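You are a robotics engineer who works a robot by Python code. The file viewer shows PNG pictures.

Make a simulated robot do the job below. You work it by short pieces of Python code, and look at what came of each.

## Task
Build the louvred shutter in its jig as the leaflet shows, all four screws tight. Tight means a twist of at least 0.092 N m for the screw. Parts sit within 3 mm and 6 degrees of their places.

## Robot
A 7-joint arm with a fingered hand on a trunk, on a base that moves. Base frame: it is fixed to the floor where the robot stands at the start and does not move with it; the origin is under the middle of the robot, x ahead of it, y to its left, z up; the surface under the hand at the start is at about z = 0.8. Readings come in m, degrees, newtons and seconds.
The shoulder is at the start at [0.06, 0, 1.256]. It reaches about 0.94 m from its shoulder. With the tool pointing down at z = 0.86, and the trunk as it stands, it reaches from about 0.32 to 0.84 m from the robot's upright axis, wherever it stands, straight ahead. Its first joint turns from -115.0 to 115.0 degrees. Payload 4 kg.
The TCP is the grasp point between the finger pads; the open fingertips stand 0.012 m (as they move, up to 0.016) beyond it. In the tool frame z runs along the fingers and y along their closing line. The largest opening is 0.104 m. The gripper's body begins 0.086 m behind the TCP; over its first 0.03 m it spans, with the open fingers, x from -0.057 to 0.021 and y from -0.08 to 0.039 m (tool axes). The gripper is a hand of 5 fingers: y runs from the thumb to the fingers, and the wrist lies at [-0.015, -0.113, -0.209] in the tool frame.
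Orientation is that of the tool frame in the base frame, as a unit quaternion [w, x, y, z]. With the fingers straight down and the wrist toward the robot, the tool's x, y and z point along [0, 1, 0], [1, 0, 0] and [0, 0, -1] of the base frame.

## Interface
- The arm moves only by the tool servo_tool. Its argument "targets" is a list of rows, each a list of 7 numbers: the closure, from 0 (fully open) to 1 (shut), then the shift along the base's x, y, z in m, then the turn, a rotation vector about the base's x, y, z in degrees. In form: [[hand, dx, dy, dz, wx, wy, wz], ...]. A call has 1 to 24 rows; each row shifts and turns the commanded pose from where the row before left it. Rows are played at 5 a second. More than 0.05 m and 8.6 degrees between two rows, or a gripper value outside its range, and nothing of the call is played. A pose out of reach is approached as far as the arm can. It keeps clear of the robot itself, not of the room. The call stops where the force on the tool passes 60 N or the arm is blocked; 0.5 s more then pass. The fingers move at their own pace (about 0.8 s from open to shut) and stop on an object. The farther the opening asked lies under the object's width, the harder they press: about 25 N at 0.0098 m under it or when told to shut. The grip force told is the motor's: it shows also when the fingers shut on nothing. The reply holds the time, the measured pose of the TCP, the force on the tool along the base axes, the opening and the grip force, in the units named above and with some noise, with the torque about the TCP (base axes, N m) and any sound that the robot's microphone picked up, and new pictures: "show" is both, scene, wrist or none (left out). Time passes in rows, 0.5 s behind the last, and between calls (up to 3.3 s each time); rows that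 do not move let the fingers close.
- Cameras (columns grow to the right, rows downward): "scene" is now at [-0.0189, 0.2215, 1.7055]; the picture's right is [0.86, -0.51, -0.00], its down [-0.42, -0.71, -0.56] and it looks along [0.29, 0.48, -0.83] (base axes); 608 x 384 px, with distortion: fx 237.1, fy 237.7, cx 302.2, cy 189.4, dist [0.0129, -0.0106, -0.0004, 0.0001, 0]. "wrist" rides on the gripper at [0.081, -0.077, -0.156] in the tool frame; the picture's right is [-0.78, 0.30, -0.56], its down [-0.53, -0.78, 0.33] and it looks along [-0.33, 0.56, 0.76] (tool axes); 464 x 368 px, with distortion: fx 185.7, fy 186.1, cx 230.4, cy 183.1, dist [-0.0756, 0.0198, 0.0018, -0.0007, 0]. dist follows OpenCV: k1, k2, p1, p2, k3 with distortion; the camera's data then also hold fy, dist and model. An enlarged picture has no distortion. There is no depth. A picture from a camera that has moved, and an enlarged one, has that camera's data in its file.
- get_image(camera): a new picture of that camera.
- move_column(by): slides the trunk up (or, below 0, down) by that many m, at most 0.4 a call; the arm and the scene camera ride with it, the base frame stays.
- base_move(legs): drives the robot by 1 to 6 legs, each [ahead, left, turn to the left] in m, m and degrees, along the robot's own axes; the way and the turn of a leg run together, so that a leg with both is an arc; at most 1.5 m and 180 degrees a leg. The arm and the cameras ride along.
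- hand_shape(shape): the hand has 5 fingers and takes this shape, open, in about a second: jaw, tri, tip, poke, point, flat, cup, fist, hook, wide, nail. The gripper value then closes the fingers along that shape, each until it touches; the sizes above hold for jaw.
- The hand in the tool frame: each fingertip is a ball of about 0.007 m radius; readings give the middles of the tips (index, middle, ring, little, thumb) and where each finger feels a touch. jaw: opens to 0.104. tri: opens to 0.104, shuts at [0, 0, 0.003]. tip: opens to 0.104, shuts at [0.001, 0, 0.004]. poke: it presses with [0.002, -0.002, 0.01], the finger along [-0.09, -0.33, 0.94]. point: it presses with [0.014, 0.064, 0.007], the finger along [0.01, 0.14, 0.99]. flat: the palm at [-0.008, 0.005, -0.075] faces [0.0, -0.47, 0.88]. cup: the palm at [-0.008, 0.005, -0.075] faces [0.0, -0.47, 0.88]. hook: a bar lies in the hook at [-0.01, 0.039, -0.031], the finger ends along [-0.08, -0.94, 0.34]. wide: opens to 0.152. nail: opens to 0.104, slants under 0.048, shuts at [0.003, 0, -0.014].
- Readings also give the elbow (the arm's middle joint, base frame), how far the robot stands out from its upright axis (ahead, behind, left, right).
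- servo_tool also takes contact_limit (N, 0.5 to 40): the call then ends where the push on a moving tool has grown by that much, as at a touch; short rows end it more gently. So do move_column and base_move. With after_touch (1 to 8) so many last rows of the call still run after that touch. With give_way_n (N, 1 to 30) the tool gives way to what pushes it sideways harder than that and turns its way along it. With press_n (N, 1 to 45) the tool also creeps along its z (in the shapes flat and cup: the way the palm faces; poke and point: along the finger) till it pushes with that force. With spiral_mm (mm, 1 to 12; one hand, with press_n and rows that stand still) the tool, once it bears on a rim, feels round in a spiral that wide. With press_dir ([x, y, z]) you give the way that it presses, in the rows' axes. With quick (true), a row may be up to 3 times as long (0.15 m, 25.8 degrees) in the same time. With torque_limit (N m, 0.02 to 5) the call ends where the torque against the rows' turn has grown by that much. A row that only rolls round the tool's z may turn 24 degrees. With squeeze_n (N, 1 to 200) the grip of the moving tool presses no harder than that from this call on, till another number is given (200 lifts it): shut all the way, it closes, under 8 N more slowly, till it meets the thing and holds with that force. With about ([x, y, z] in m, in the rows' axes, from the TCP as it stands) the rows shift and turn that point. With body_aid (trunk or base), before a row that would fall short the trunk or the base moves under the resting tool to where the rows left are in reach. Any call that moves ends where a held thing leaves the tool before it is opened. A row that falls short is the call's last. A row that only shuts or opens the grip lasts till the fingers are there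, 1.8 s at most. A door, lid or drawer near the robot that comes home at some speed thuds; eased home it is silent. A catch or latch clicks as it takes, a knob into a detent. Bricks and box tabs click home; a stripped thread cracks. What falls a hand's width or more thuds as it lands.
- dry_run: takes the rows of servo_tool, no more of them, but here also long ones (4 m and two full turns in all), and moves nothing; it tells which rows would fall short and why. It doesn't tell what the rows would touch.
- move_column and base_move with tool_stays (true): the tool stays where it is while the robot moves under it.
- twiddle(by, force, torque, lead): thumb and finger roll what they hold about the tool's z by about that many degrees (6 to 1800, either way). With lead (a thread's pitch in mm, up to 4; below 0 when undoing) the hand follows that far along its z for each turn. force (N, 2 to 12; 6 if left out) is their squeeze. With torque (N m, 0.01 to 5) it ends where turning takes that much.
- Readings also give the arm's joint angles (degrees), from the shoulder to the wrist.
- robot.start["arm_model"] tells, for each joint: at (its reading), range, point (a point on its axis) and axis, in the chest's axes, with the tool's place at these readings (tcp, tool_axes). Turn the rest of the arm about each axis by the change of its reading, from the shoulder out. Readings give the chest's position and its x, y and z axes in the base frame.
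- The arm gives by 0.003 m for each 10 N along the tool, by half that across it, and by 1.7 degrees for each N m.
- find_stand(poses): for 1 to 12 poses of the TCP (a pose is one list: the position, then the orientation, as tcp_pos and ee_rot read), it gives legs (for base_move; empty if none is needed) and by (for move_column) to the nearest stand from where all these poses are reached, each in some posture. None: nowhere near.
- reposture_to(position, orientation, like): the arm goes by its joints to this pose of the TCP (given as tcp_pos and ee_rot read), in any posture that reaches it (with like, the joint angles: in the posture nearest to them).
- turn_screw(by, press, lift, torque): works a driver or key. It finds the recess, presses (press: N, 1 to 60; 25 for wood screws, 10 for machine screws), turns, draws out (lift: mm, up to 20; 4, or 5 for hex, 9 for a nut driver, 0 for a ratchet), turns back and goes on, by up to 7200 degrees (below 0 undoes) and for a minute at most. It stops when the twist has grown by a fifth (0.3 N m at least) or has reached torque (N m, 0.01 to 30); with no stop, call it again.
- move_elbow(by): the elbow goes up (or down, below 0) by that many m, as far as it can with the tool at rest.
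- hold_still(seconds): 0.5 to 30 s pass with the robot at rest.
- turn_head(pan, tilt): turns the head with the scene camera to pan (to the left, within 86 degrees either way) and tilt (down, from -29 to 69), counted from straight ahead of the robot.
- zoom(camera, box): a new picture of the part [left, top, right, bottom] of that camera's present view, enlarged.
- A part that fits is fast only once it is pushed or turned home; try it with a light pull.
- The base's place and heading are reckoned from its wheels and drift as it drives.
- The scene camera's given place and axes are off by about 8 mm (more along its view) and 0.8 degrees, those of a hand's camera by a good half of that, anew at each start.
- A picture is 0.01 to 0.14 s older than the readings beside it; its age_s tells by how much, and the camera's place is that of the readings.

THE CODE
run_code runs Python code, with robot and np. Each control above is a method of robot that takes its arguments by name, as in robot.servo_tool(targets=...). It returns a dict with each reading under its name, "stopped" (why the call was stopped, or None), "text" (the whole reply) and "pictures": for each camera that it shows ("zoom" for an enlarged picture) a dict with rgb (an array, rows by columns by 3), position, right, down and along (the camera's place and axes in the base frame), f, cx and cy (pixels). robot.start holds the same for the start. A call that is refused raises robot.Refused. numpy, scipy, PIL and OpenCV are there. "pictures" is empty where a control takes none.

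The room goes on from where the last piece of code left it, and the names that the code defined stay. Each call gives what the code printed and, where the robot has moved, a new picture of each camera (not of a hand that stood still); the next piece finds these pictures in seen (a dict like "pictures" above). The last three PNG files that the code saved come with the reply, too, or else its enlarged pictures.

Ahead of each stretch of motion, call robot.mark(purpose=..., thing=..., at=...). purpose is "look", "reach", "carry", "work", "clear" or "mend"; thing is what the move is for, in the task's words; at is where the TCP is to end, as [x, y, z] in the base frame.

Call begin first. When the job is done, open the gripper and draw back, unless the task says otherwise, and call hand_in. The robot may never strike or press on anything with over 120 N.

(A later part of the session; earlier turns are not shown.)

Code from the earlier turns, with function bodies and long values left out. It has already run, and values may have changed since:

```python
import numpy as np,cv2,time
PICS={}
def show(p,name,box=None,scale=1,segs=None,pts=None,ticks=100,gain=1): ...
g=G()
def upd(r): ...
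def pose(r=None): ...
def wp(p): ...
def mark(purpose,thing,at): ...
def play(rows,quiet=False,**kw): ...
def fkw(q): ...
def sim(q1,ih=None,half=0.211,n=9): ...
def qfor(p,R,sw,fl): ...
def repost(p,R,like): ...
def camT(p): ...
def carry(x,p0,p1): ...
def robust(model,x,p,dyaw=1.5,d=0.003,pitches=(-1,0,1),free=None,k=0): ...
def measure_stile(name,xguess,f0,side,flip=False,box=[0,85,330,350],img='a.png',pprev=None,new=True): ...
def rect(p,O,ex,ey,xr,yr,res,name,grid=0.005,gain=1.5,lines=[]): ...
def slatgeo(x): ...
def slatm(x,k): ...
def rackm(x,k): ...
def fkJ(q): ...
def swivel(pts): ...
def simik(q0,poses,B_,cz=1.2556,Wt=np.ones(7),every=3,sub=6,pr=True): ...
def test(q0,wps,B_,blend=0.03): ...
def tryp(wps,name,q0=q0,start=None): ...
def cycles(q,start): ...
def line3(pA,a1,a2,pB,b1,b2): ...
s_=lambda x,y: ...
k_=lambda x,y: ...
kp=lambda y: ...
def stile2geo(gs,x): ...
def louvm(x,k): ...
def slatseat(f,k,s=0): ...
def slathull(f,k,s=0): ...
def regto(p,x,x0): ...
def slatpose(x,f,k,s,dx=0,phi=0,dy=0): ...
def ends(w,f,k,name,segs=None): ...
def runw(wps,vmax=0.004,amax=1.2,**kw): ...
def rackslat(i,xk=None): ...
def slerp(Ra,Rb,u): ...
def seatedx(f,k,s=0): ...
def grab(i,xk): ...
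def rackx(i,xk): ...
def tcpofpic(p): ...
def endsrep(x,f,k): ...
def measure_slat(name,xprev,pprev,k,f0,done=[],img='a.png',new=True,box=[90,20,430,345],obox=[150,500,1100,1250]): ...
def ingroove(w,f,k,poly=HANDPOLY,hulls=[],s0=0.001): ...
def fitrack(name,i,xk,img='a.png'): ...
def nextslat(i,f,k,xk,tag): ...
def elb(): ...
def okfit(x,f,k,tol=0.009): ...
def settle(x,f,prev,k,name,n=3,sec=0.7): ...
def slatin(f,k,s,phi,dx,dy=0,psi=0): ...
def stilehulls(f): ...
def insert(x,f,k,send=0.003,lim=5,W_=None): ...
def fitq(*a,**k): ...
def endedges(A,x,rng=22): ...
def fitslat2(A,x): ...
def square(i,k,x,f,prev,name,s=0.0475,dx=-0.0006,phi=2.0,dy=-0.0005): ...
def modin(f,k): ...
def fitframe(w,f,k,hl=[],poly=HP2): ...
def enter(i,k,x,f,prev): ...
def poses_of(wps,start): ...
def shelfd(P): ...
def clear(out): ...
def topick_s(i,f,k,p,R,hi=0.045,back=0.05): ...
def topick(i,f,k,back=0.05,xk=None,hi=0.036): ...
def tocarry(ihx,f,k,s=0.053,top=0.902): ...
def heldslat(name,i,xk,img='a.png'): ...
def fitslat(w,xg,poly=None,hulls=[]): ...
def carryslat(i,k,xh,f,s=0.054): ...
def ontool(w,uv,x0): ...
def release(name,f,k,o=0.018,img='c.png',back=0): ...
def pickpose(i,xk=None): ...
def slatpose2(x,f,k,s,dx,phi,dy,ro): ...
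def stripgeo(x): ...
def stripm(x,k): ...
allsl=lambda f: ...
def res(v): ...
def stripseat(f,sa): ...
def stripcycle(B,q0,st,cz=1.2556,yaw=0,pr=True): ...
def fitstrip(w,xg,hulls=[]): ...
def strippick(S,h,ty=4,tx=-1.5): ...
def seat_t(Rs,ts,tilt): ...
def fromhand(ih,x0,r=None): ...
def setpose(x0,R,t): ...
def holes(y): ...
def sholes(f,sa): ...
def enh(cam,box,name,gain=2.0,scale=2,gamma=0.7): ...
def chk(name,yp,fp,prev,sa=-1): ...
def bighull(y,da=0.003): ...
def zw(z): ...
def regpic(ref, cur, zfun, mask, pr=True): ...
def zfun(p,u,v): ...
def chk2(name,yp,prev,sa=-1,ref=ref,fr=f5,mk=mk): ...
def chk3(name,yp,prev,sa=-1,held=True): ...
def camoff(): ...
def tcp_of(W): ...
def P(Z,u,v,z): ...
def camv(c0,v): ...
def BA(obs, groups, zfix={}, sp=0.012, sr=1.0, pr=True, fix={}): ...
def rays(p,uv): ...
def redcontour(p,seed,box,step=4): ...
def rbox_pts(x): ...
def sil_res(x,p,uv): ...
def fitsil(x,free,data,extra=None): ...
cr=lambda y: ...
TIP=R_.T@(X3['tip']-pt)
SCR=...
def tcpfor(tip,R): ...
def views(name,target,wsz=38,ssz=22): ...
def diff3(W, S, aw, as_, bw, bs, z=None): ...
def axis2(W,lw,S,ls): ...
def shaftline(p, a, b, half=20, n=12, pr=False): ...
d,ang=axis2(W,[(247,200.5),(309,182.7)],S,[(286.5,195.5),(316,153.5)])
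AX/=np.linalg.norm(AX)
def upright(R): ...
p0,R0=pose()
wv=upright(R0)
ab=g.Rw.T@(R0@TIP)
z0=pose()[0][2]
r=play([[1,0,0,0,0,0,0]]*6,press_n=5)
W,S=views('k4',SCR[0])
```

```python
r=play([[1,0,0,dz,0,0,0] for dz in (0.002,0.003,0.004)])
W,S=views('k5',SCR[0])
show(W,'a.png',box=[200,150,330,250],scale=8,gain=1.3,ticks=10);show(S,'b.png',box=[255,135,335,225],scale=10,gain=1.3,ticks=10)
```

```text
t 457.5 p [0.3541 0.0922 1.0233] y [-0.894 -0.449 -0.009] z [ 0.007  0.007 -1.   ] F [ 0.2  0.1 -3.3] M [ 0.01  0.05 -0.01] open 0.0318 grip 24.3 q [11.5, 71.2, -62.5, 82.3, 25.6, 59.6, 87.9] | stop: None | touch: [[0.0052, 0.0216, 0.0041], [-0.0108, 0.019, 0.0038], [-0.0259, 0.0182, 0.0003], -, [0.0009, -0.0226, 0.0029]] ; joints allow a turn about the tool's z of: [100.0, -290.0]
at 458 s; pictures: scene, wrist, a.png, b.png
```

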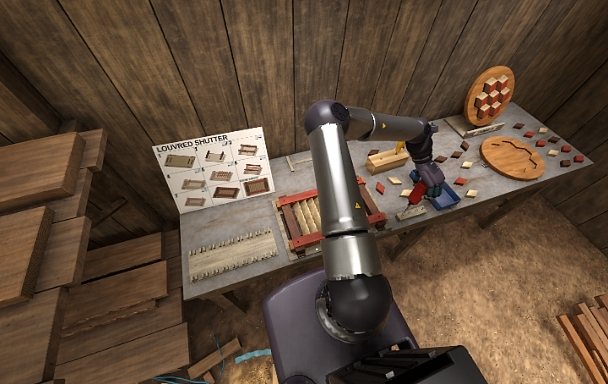

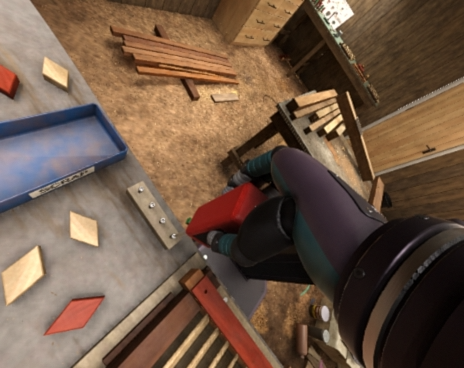

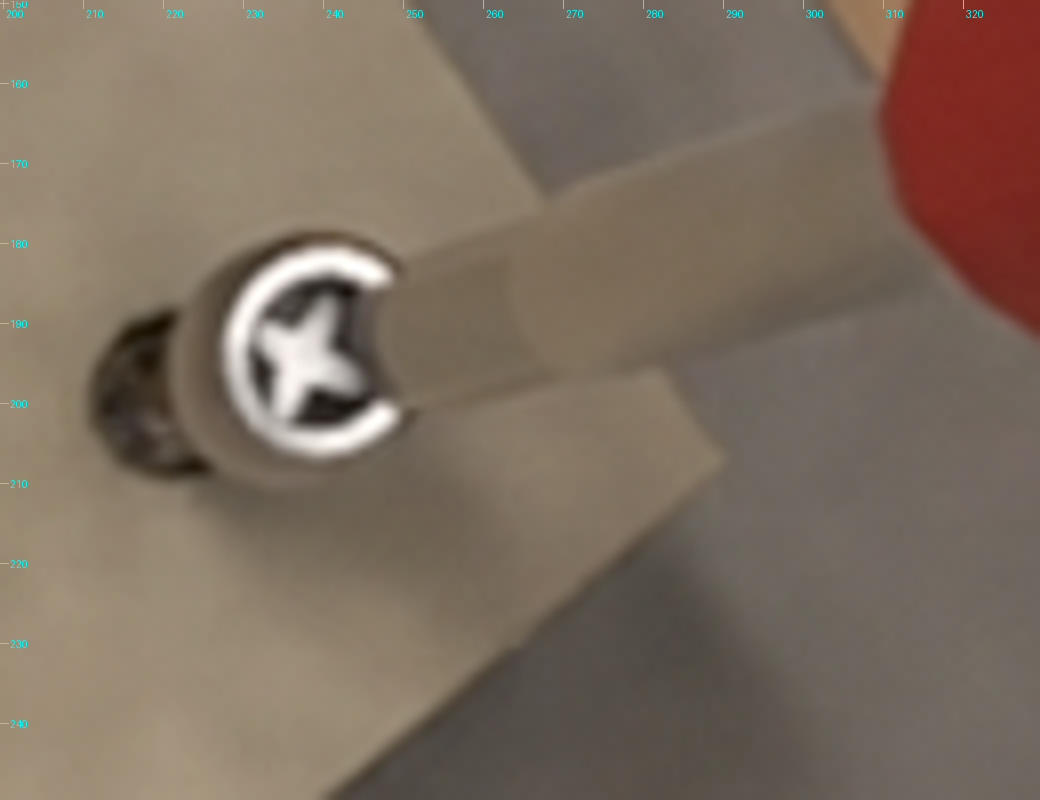

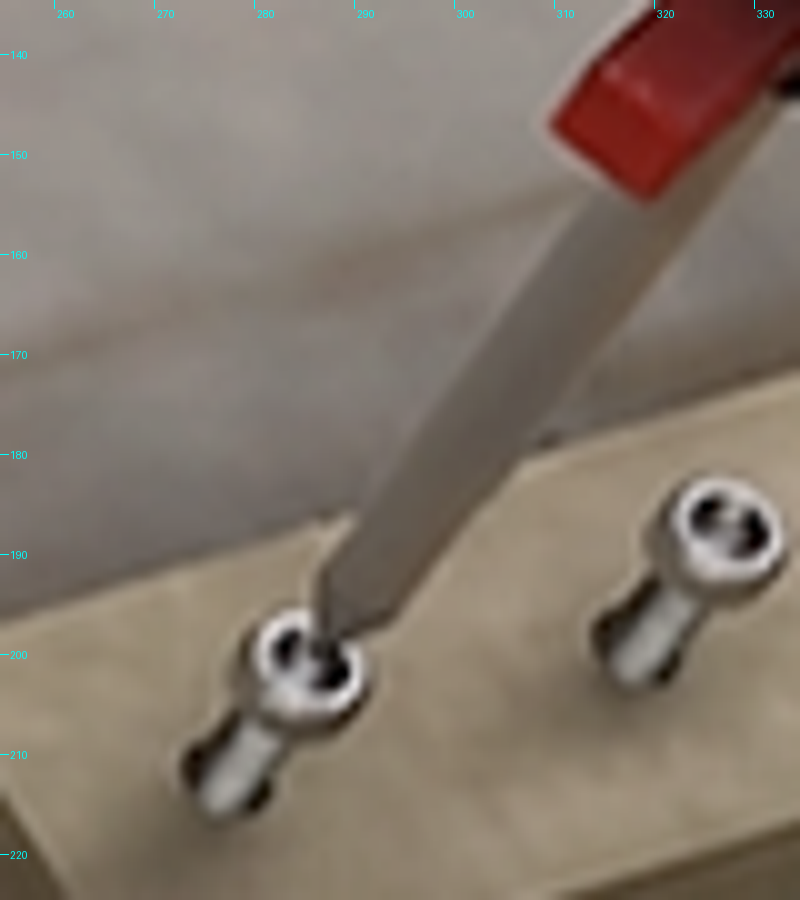

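```python
p0,R0=pose()
ab=g.Rw.T@(R0@TIP)
r=robot.servo_tool(targets=[[1,0,0,0,0,0,k] for k in (5,8,8,8,8,8)],about=[float(v) for v in ab]);upd(r)
print(pose(),pose()[0]+pose()[1]@TIP,r['ft_force'],r['joint angles'])
W,S=views('k6',SCR[0])
show(W,'a.png',box=[200,150,330,250],scale=8,gain=1.3,ticks=10);show(S,'b.png',box=[255,135,335,225],scale=10,gain=1.3,ticks=10)
```

```text
(array([0.3605, 0.0935, 1.023 ]), array([[ 0.9496, -0.3134, -0.0049],
       [-0.3133, -0.9495,  0.0148],
       [-0.0093, -0.0126, -0.9999]])) [0.3545 0.0979 0.8511] [0.0, -0.8, -3.4] [12.8, 56.4, -50.5, 100.4, 18.9, 20.9, 50.5]
at 460 s; pictures: scene, wrist, a.png, b.png
```

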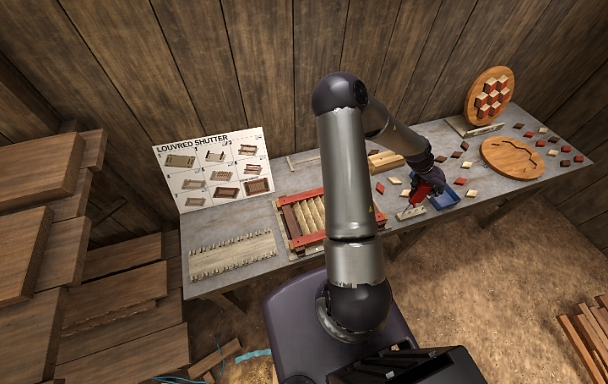

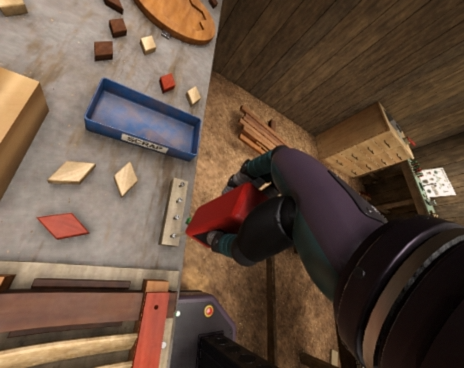

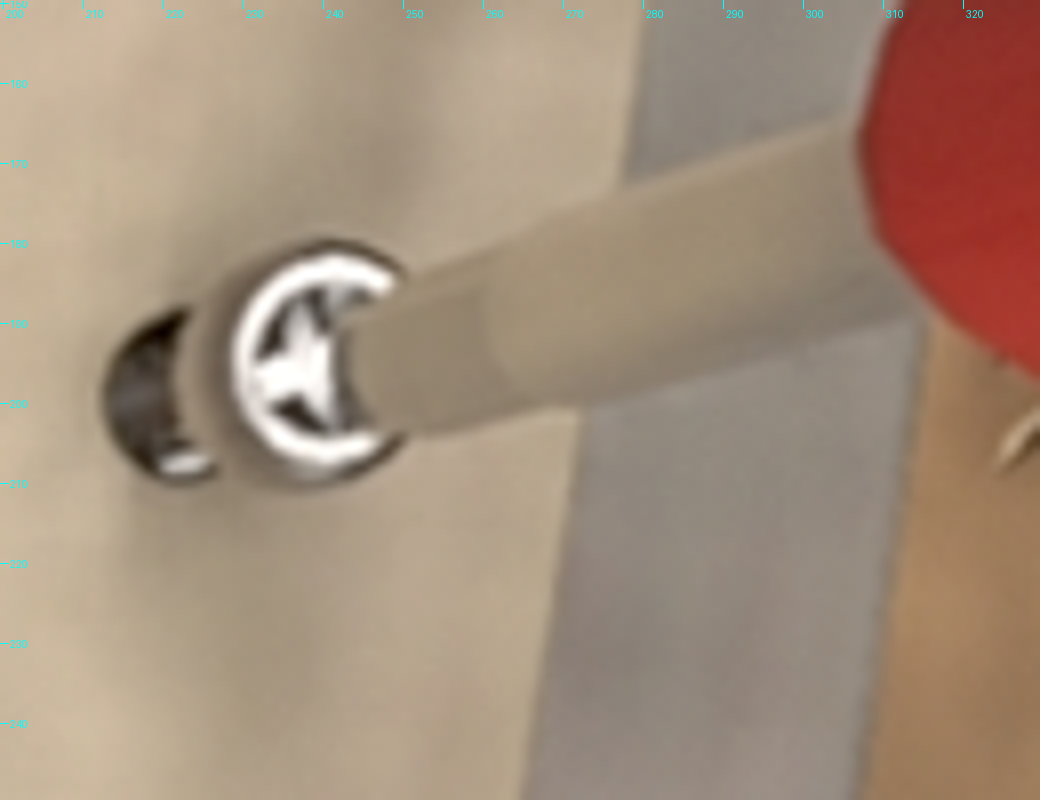

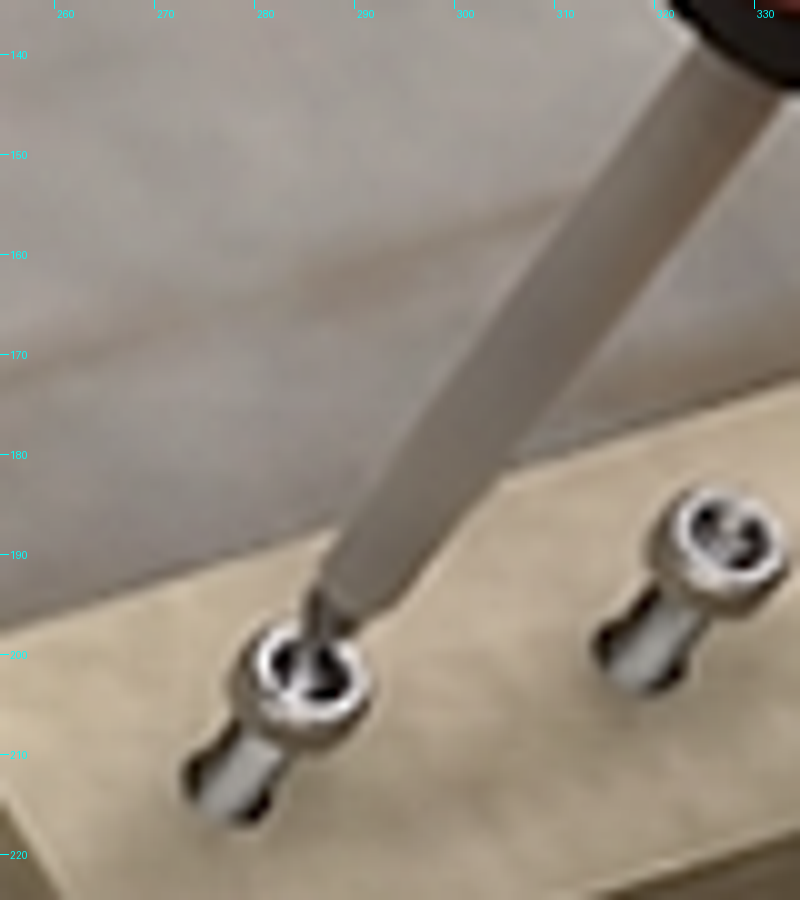

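```python
r=play([[1,0,0,-0.0025,0,0,0]]*2+[[1,0,0,0,0,0,0]]*7,press_n=5)
W,S=views('k7',SCR[0])
print(pose()[0],tcp_of(W),tcp_of(wp(PICS['k6w'])),tcp_of(wp(PICS['k5w'])))
show(W,'a.png',box=[200,150,330,250],scale=8,gain=1.3,ticks=10);show(S,'b.png',box=[255,135,335,225],scale=10,gain=1.3,ticks=10)
```

```text
t 461.6 p [0.3603 0.0938 1.0176] y [-0.313 -0.95  -0.008] z [-0.005  0.01  -1.   ] F [ 0.1 -0.4  2.6] M [-0.05  0.01  0.  ] open 0.0318 grip 25.2 q [12.9, 57.2, -50.1, 100.5, 19.2, 20.1, 50.8] | stop: None | mean force: [0.29, -0.02, 3.08] ; touch: [[0.0053, 0.021, 0.0042], [-0.0108, 0.0202, 0.0038], [-0.0261, 0.018, -0.0003], -, [0.0021, -0.0212, 0.0033]] ; joints allow a turn about the tool's z of: [140.0, -250.0]
[0.3603 0.0938 1.0176] [0.3607 0.095  1.0169] [0.3601 0.0932 1.0237] [0.3555 0.0925 1.0242]
at 463 s; pictures: scene, wrist, a.png, b.png
```

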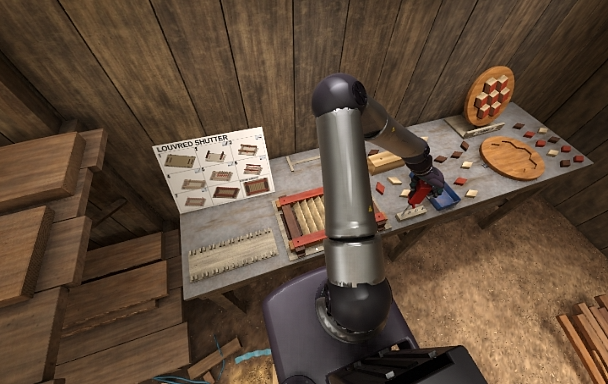

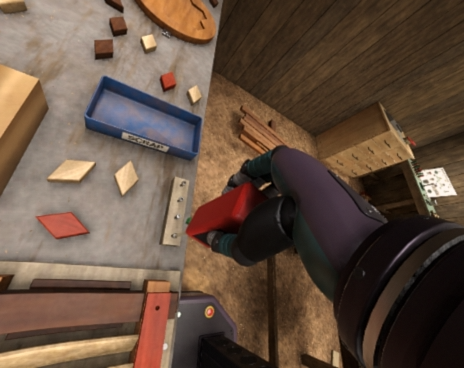

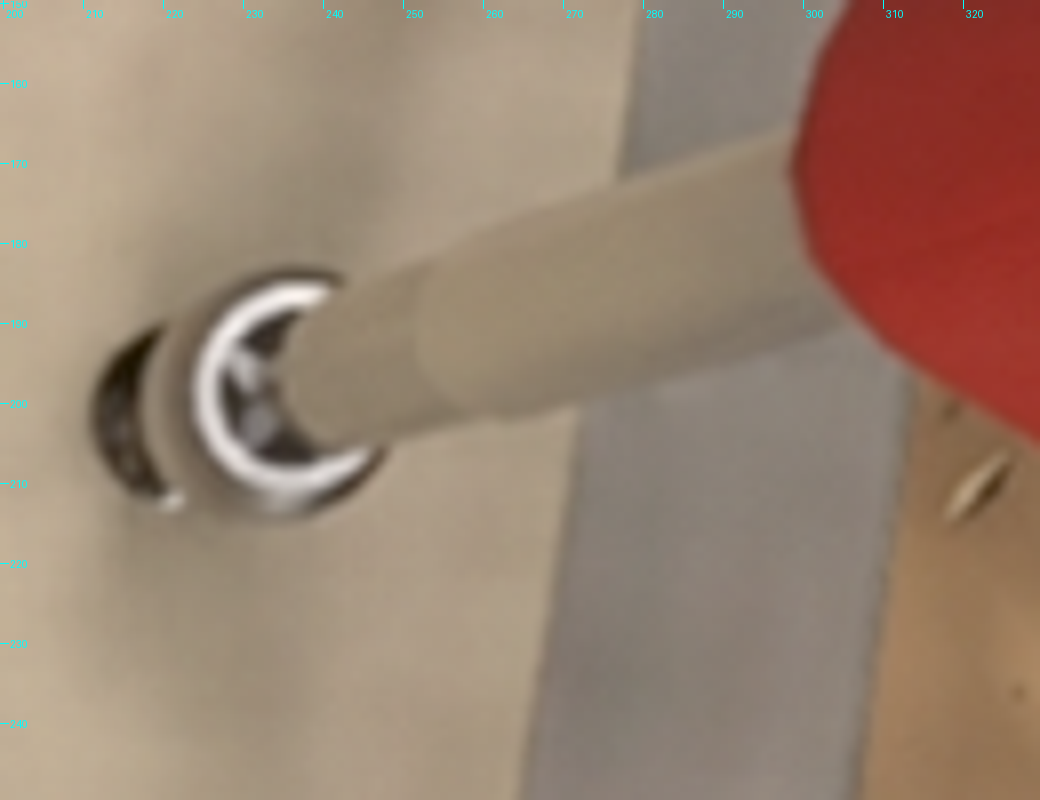

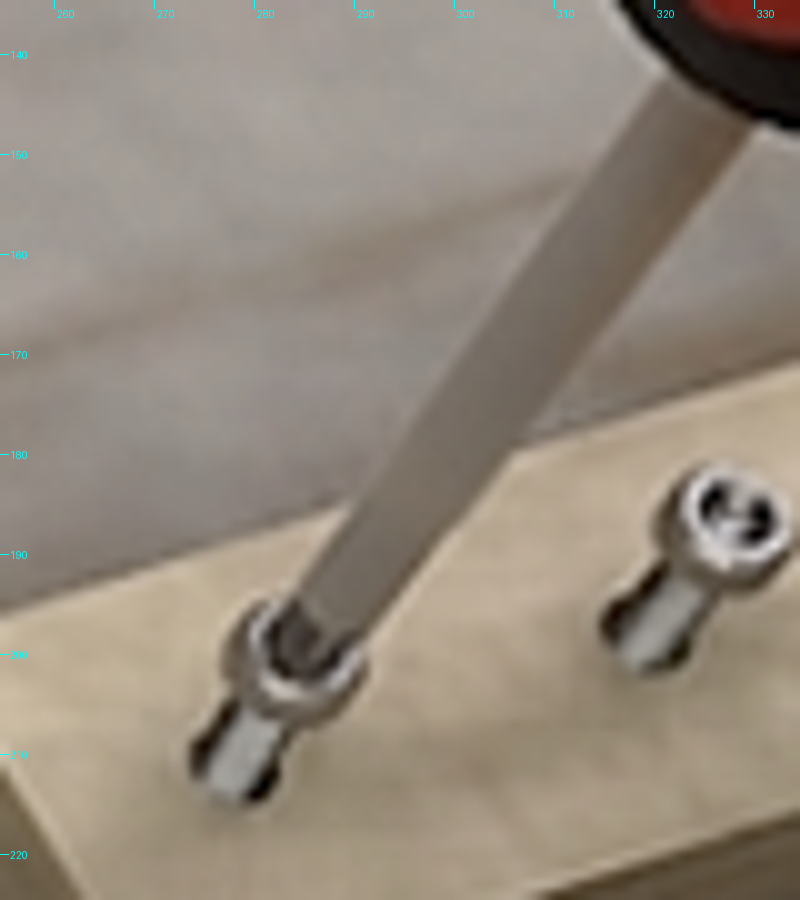

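```python
p0,R0=pose()
ab=g.Rw.T@(R0@TIP)
r=robot.servo_tool(targets=[[1,0,0,0,0,0,k] for k in (4,5,5,5,4)]+[[1,0,0,0,0,0,0]]*2,about=[float(v) for v in ab],press_n=4);upd(r)
print(r['text'])
W,S=views('k8',SCR[0])
print(pose()[0],tcp_of(W))
show(W,'a.png',box=[200,150,330,250],scale=8,gain=1.3,ticks=10);show(S,'b.png',box=[255,135,335,225],scale=10,gain=1.3,ticks=10)
```

```text
time: 465.8
tcp_pos: [0.2864, 0.2372, 1.0155]
ee_rot: [-0.002, 0.967, 0.253, -0.003]
ft_force: [-0.3, 0.3, 1.3]
mean force: [0.21, 0.25, 0.68]
torque: [-0.03, -0.03, -0.02]
opening: 0.0318
grasp_force: 25.1
shape: jaw
fingertips: [[0.0056, 0.0243, 0.004], [-0.0113, 0.0237, 0.0045], [-0.0262, 0.0226, -0.0003], [-0.0432, 0.0197, -0.0125], [0.003, -0.0264, 0.0034]]
touch: [[0.0067, 0.021, 0.0039], [-0.0098, 0.0191, 0.0039], [-0.0262, 0.018, -0.0006], -, [0.0024, -0.0219, 0.0026]]
joint angles: [27.4, 46.4, -33.1, 106.8, 9.9, 2.3, 30.4]
elbow: [0.1064, 0.5191, 1.5033]
joints allow a turn about the tool's z of: [170.0, -230.0]
trunk travel left (down, up): [-0.838, 0.152]
robot x, y, heading: [-0.2063, 0.5029, 25.0]
stands out: [0.366, 0.276, 0.276, 0.507]
chest position: [-0.2008, 0.5037, 1.2578]
chest axes: [[0.9069, 0.4213, -0.0011], [-0.4213, 0.9069, 0.0005], [0.0012, 0.0, 1.0]]
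head pan, tilt: [-20.0, 54.9]
[0.3595 0.0952 1.0155] [0.3611 0.0974 1.0164]
at 466 s; pictures: scene, wrist, a.png, b.png
```

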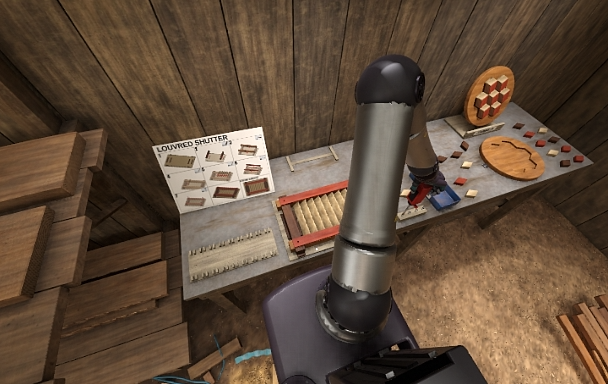

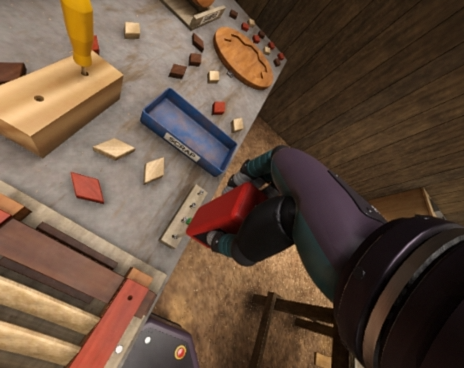

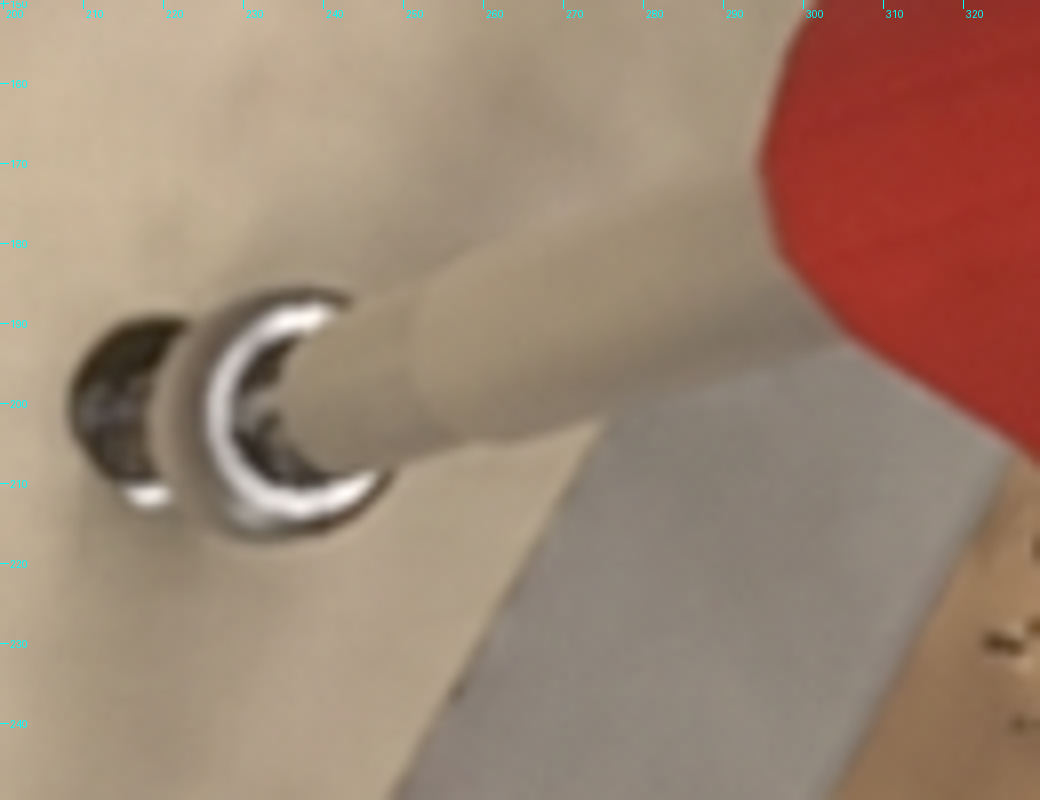

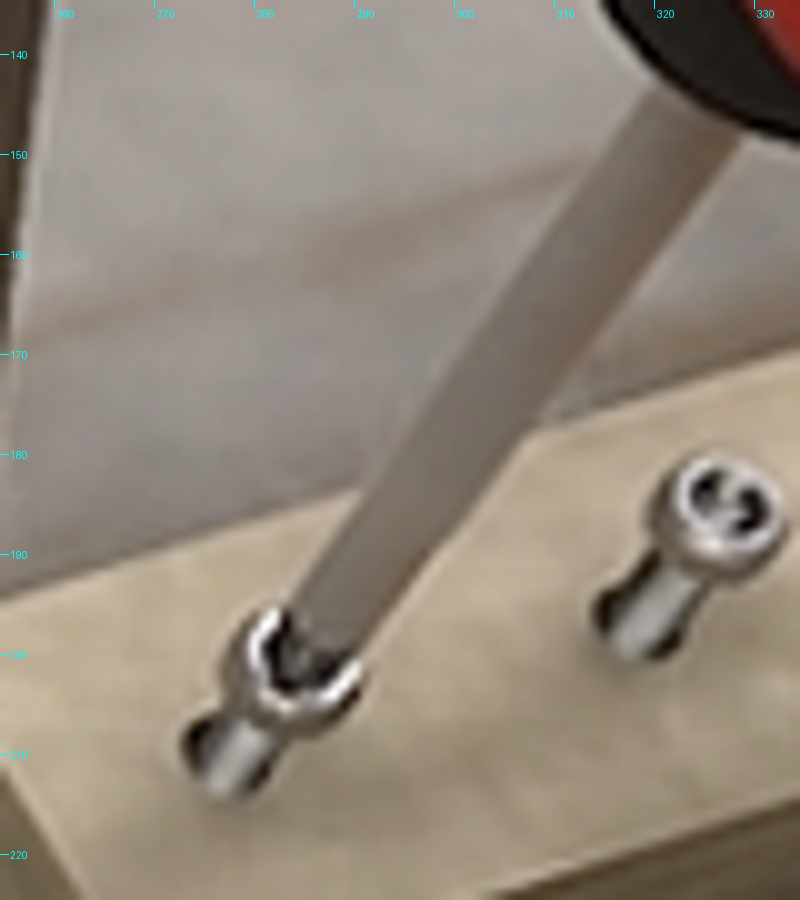

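```python
r=play([[1,0,0,dz,0,0,0] for dz in (0.002,0.003,0.004)])
W,S=views('k9',SCR[0])
show(W,'a.png',box=[200,150,330,250],scale=8,gain=1.3,ticks=10);show(S,'b.png',box=[255,135,335,225],scale=10,gain=1.3,ticks=10)
```

```text
t 466.8 p [0.3601 0.0966 1.0235] y [ 0.079 -0.997 -0.008] z [-0.007  0.007 -1.   ] F [ 0.6 -0.1 -3.1] M [0.03 0.02 0.  ] open 0.0317 grip 24.8 q [27.1, 45.3, -33.5, 107.0, 9.7, 3.1, 30.2] | stop: None | touch: [[0.0058, 0.0207, 0.0041], [-0.0102, 0.0189, 0.0045], [-0.026, 0.0182, 0.0002], -, [0.0012, -0.0222, 0.0024]] ; joints allow a turn about the tool's z of: [170.0, -230.0]
at 467 s; pictures: scene, wrist, a.png, b.png
```

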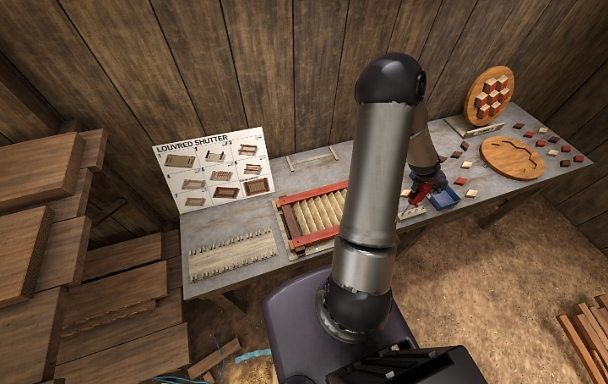

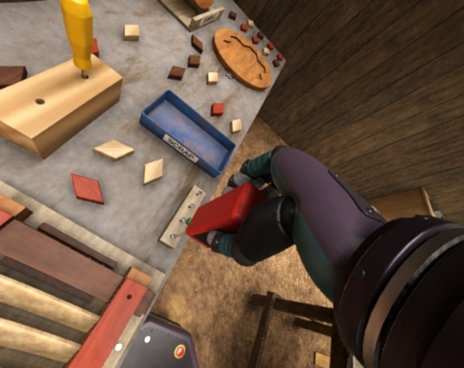

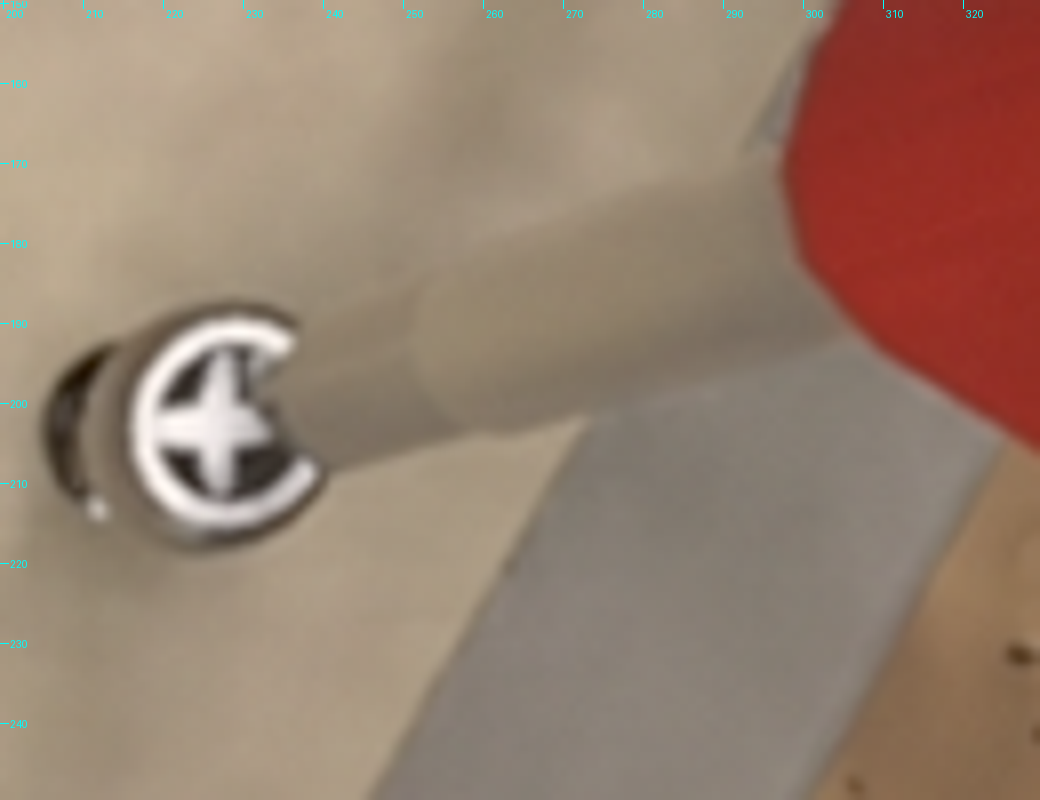

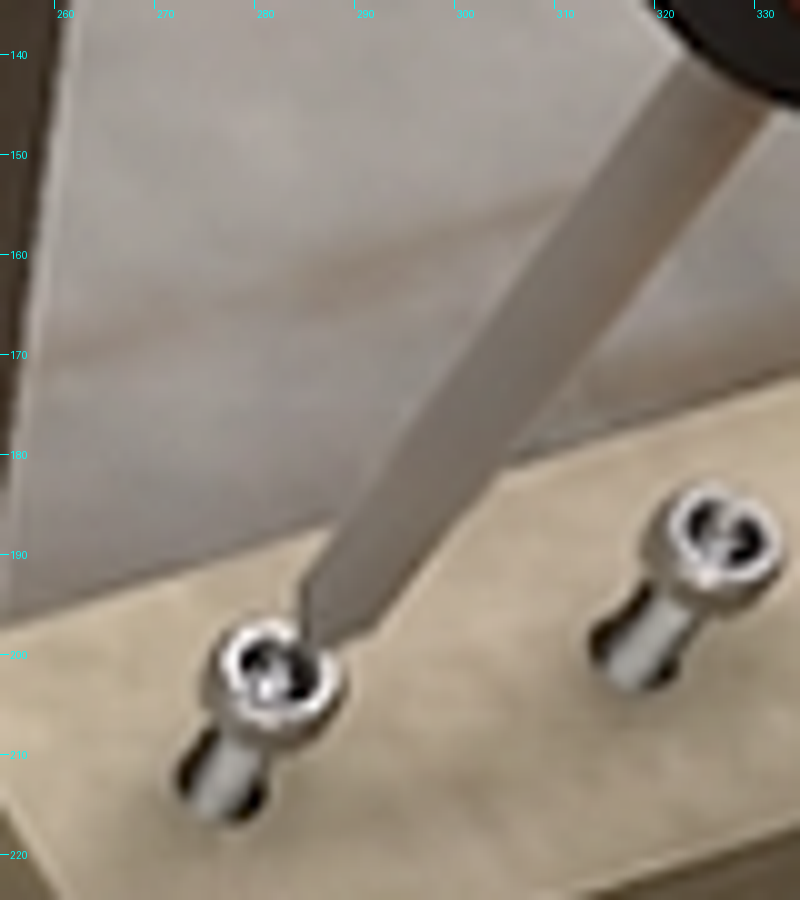

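```python
B,d=diff3(W,S,(235,199.5),(285.5,199.5),(228,202.5),(282,201.5),0.8453)
B,d=diff3(W,S,(235,199.5),(285.5,199.5),(215,202),(276,212.5),0.829)
print([ (i,l) for i,l in enumerate(g.log[-3:])] if hasattr(g,'log') else '')
print(robot.turn_screw.__doc__)
```

```text
target [0.3563 0.1008 0.8453] d mm [-0.6 -1.   3.2] res [ 0.1 -0.  -0.1 -0. ]
target [0.3562 0.0986 0.829 ] d mm [-0.4  1.2 19.9] res [ 0.2 -0.1 -0.6 -0. ]
[(0, "time: 457.5\ntcp_pos: [0.2828, 0.2322, 1.0233]\nee_rot: [-0.005, 0.944, -0.33, 0.0]\nft_force: [0.1, 0.2, -3.3]\ntorque: [-0.01, 0.05, -0.01]\nopening: 0.0318\ngrasp_force: 24.3\nshape: jaw\nfingertips: [[0.0056, 0.0243, 0.004], [-0.0113, 0.0237, 0.0045], [-0.0262, 0.0226, -0.0003], [-0.0432, 0.0197, -0.0125], [0.0026, -0.0255, 0.0025]]\ntouch: [[0.0052, 0.0216, 0.0041], [-0.0108, 0.019, 0.0038], [-0.0259, 0.0182, 0.0003], -, [0.0009, -0.0226, 0.0029]]\njoint angles: [11.5, 71.2, -62.5, 82.3, 25.6, 59.6, 87.9]\nelbow: [0.1727, 0.6032, 1.3715]\njoints allow a turn about the tool's z of: [100.0, -290.0]\ntrunk travel left (down, up): [-0.838, 0.152]\nrobot x, y, heading: [-0.2063, 0.5029, 25.0]\nstands out: [0.485, 0.276, 0.276, 0.489]\nchest position: [-0.1997, 0.5043, 1.2577]\nchest axes: [[0.9069, 0.4213, -0.0017], [-0.4213, 0.9069, 0.0006], [0.0018, 0.0002, 1.0]]\nhead pan, tilt: [-20.0, 54.9]"), (1, "time: 461.6\ntcp_pos: [0.2877, 0.2363, 1.0176]\nee_rot: [-0.004, 0.998, 0.057, -0.004]\nft_force: [0.2, -0.3, 2.6]\nmean force: [0.29, -0.02, 3.08]\ntorque: [-0.05, -0.01, 0.0]\nopening: 0.0318\ngrasp_force: 25.2\nshape: jaw\nfingertips: [[0.0056, 0.0243, 0.004], [-0.0113, 0.0237, 0.0045], [-0.0262, 0.0226, -0.0003], [-0.0432, 0.0197, -0.0125], [0.0026, -0.0255, 0.0025]]\ntouch: [[0.0053, 0.021, 0.0042], [-0.0108, 0.0202, 0.0038], [-0.0261, 0.018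, -0.0003], -, [0.0021, -0.0212, 0.0033]]\njoint angles: [12.9, 57.2, -50.1, 100.5, 19.2, 20.1, 50.8]\nelbow: [0.1373, 0.5883, 1.4446]\njoints allow a turn about the tool's z of: [140.0, -250.0]\ntrunk travel left (down, up): [-0.838, 0.152]\nrobot x, y, heading: [-0.2063, 0.5029, 25.0]\nstands out: [0.421, 0.276, 0.276, 0.505]\nchest position: [-0.2006, 0.504, 1.2578]\nchest axes: [[0.9069, 0.4213, -0.0013], [-0.4213, 0.9069, 0.0003], [0.0013, 0.0003, 1.0]]\nhead pan, tilt: [-20.0, 54.9]"), (2, "time: 466.8\ntcp_pos: [0.2864, 0.2387, 1.0235]\nee_rot: [-0.003, 0.967, 0.253, -0.004]\nft_force: [0.6, 0.2, -3.1]\ntorque: [0.02, 0.03, 0.0]\nopening: 0.0317\ngrasp_force: 24.8\nshape: jaw\nfingertips: [[0.0056, 0.0243, 0.004], [-0.0113, 0.0237, 0.0045], [-0.0262, 0.0226, -0.0003], [-0.0432, 0.0197, -0.0125], [0.0015, -0.0259, 0.0024]]\ntouch: [[0.0058, 0.0207, 0.0041], [-0.0102, 0.0189, 0.0045], [-0.026, 0.0182, 0.0002], -, [0.0012, -0.0222, 0.0024]]\njoint angles: [27.1, 45.3, -33.5, 107.0, 9.7, 3.1, 30.2]\nelbow: [0.1019, 0.5193, 1.503]\njoints allow a turn about the tool's z of: [170.0, -230.0]\ntrunk travel left (down, up): [-0.838, 0.152]\nrobot x, y, heading: [-0.2063, 0.5029, 25.0]\nstands out: [0.366, 0.276, 0.276, 0.507]\nchest position: [-0.2005, 0.5035, 1.2577]\nchest axes: [[0.9069, 0.4213, -0.0013], [-0.4213, 0.9069, 0.0007], [0.0014, -0.0001, 1.0]]\nhead pan, tilt: [-20.0, 54.9]")]
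None
at 467 s; pictures: none, as the robot has not moved
```

```python
dd=g.Rw.T@np.array([0.0004,-0.0008,-0.003])
r=play([[1,*dd,0,0,0],[1,0,0,-0.003,0,0,0]]+[[1,0,0,0,0,0,0]]*6,press_n=12)
print(r['text'])
W,S=views('k10',SCR[0])
show(W,'a.png',box=[200,150,330,250],scale=8,gain=1.3,ticks=10);show(S,'b.png',box=[255,135,335,225],scale=10,gain=1.3,ticks=10)
```

```text
t 468.7 p [0.362  0.0954 1.015 ] y [ 0.083 -0.997 -0.005] z [-0.003  0.005 -1.   ] F [1.6 0.2 8. ] M [0.   0.01 0.04] open 0.0318 grip 25.3 q [28.0, 46.5, -32.6, 106.3, 9.8, 2.4, 30.1] | stop: None | mean force: [0.14, 0.01, 11.06] ; touch: [[0.0066, 0.0202, 0.0038], [-0.0099, 0.0208, 0.0038], [-0.0257, 0.018, 0.0], -, [0.0007, -0.0231, 0.0034]] ; joints allow a turn about the tool's z of: [170.0, -230.0]
time: 468.7
tcp_pos: [0.2886, 0.2384, 1.015]
ee_rot: [-0.002, 0.967, 0.255, -0.002]
ft_force: [1.4, 0.9, 8.0]
mean force: [0.14, 0.01, 11.06]
torque: [0.0, 0.01, 0.04]
opening: 0.0318
grasp_force: 25.3
shape: jaw
fingertips: [[0.0056, 0.0243, 0.004], [-0.0113, 0.0237, 0.0045], [-0.0262, 0.0226, -0.0003], [-0.0432, 0.0197, -0.0125], [0.0015, -0.0259, 0.0024]]
touch: [[0.0066, 0.0202, 0.0038], [-0.0099, 0.0208, 0.0038], [-0.0257, 0.018, 0.0], -, [0.0007, -0.0231, 0.0034]]
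joint angles: [28.0, 46.5, -32.6, 106.3, 9.8, 2.4, 30.1]
elbow: [0.1058, 0.5163, 1.4993]
joints allow a turn about the tool's z of: [170.0, -230.0]
trunk travel left (down, up): [-0.838, 0.152]
robot x, y, heading: [-0.2063, 0.5029, 25.0]
stands out: [0.367, 0.276, 0.276, 0.509]
chest position: [-0.2021, 0.5028, 1.258]
chest axes: [[0.9069, 0.4213, -0.0009], [-0.4213, 0.9069, 0.0001], [0.0008, 0.0003, 1.0]]
head pan, tilt: [-20.0, 54.9]
at 470 s; pictures: scene, wrist, a.png, b.png
```

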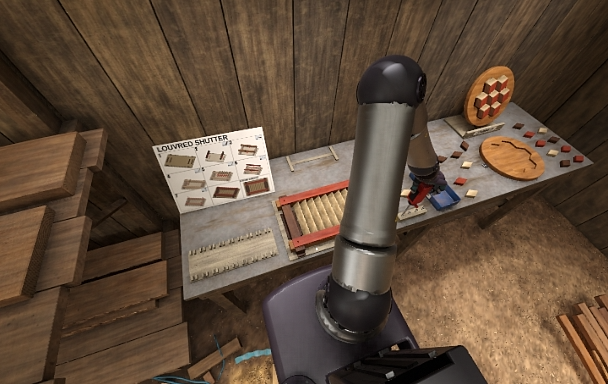

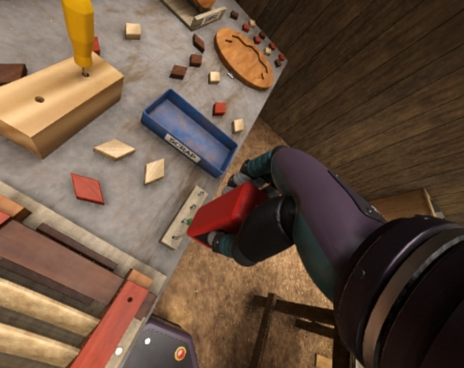

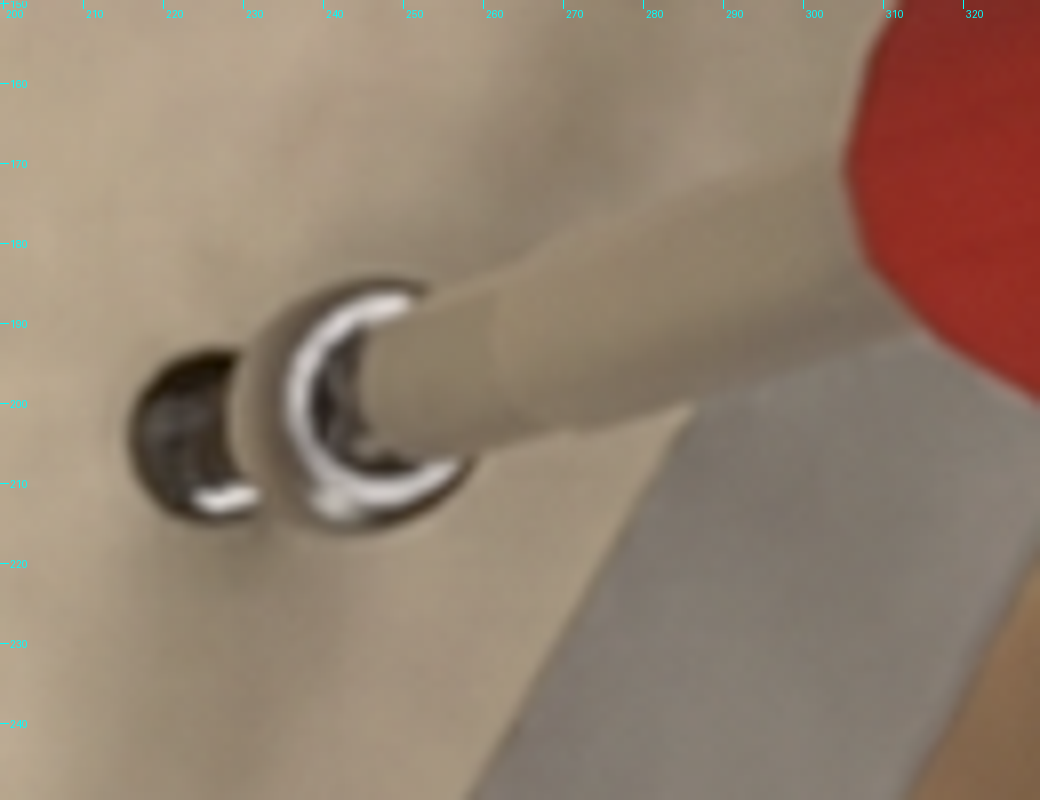

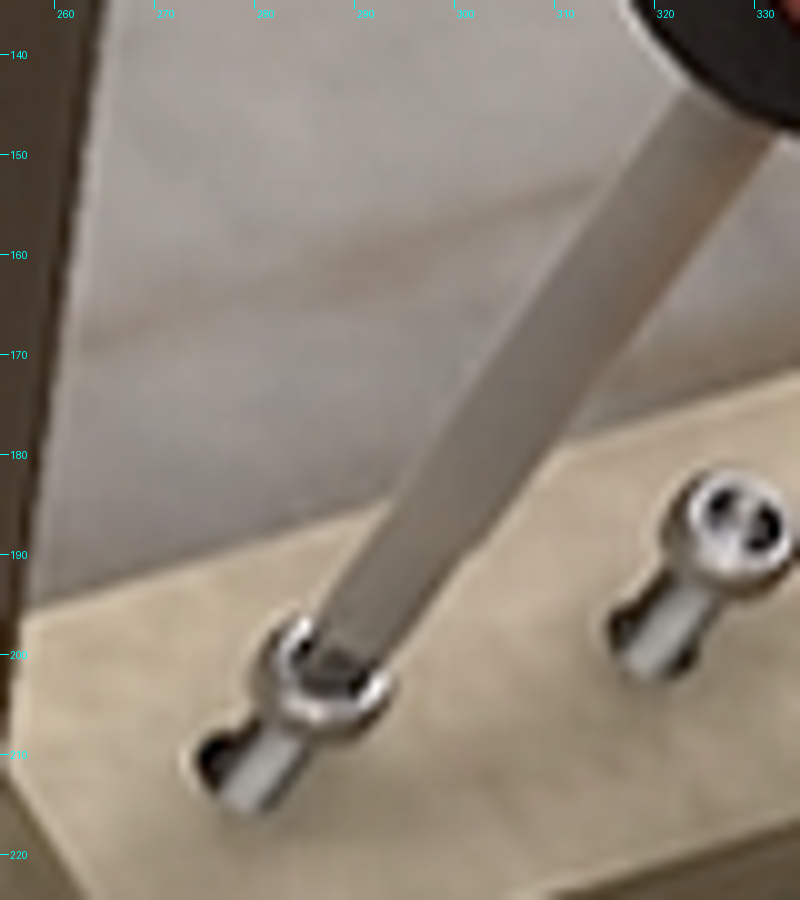

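```python
r=play([[1,0,0,dz,0,0,0] for dz in (0.002,0.002,0.003,0.004)])
print(r['text'][-300:])
W,S=views('k11',SCR[0])
show(W,'a.png',box=[200,150,330,250],scale=8,gain=1.3,ticks=10);show(S,'b.png',box=[255,135,335,225],scale=10,gain=1.3,ticks=10)
```

```text
t 474.8 p [0.3605 0.0962 1.0221] y [ 0.079 -0.997 -0.01 ] z [-0.006  0.009 -1.   ] F [ 0.1  0.9 -3. ] M [-0.03  0.    0.02] open 0.0317 grip 24.7 q [27.5, 45.5, -33.1, 106.7, 9.7, 3.3, 29.9] | stop: None | touch: [[0.0057, 0.0208, 0.0041], [-0.0114, 0.0182, 0.0035], [-0.0264, 0.0176, -0.0002], -, [0.0023, -0.022, 0.003]] ; joints allow a turn about the tool's z of: [170.0, -230.0]
230.0]
trunk travel left (down, up): [-0.838, 0.152]
robot x, y, heading: [-0.2063, 0.5029, 25.0]
stands out: [0.366, 0.276, 0.276, 0.508]
chest position: [-0.2011, 0.5031, 1.257]
chest axes: [[0.9069, 0.4213, -0.0013], [-0.4213, 0.9069, 0.0007], [0.0014, -0.0001, 1.0]]
head pan, tilt: [-20.0, 54.9]
at 475 s; pictures: scene, wrist, a.png, b.png
```

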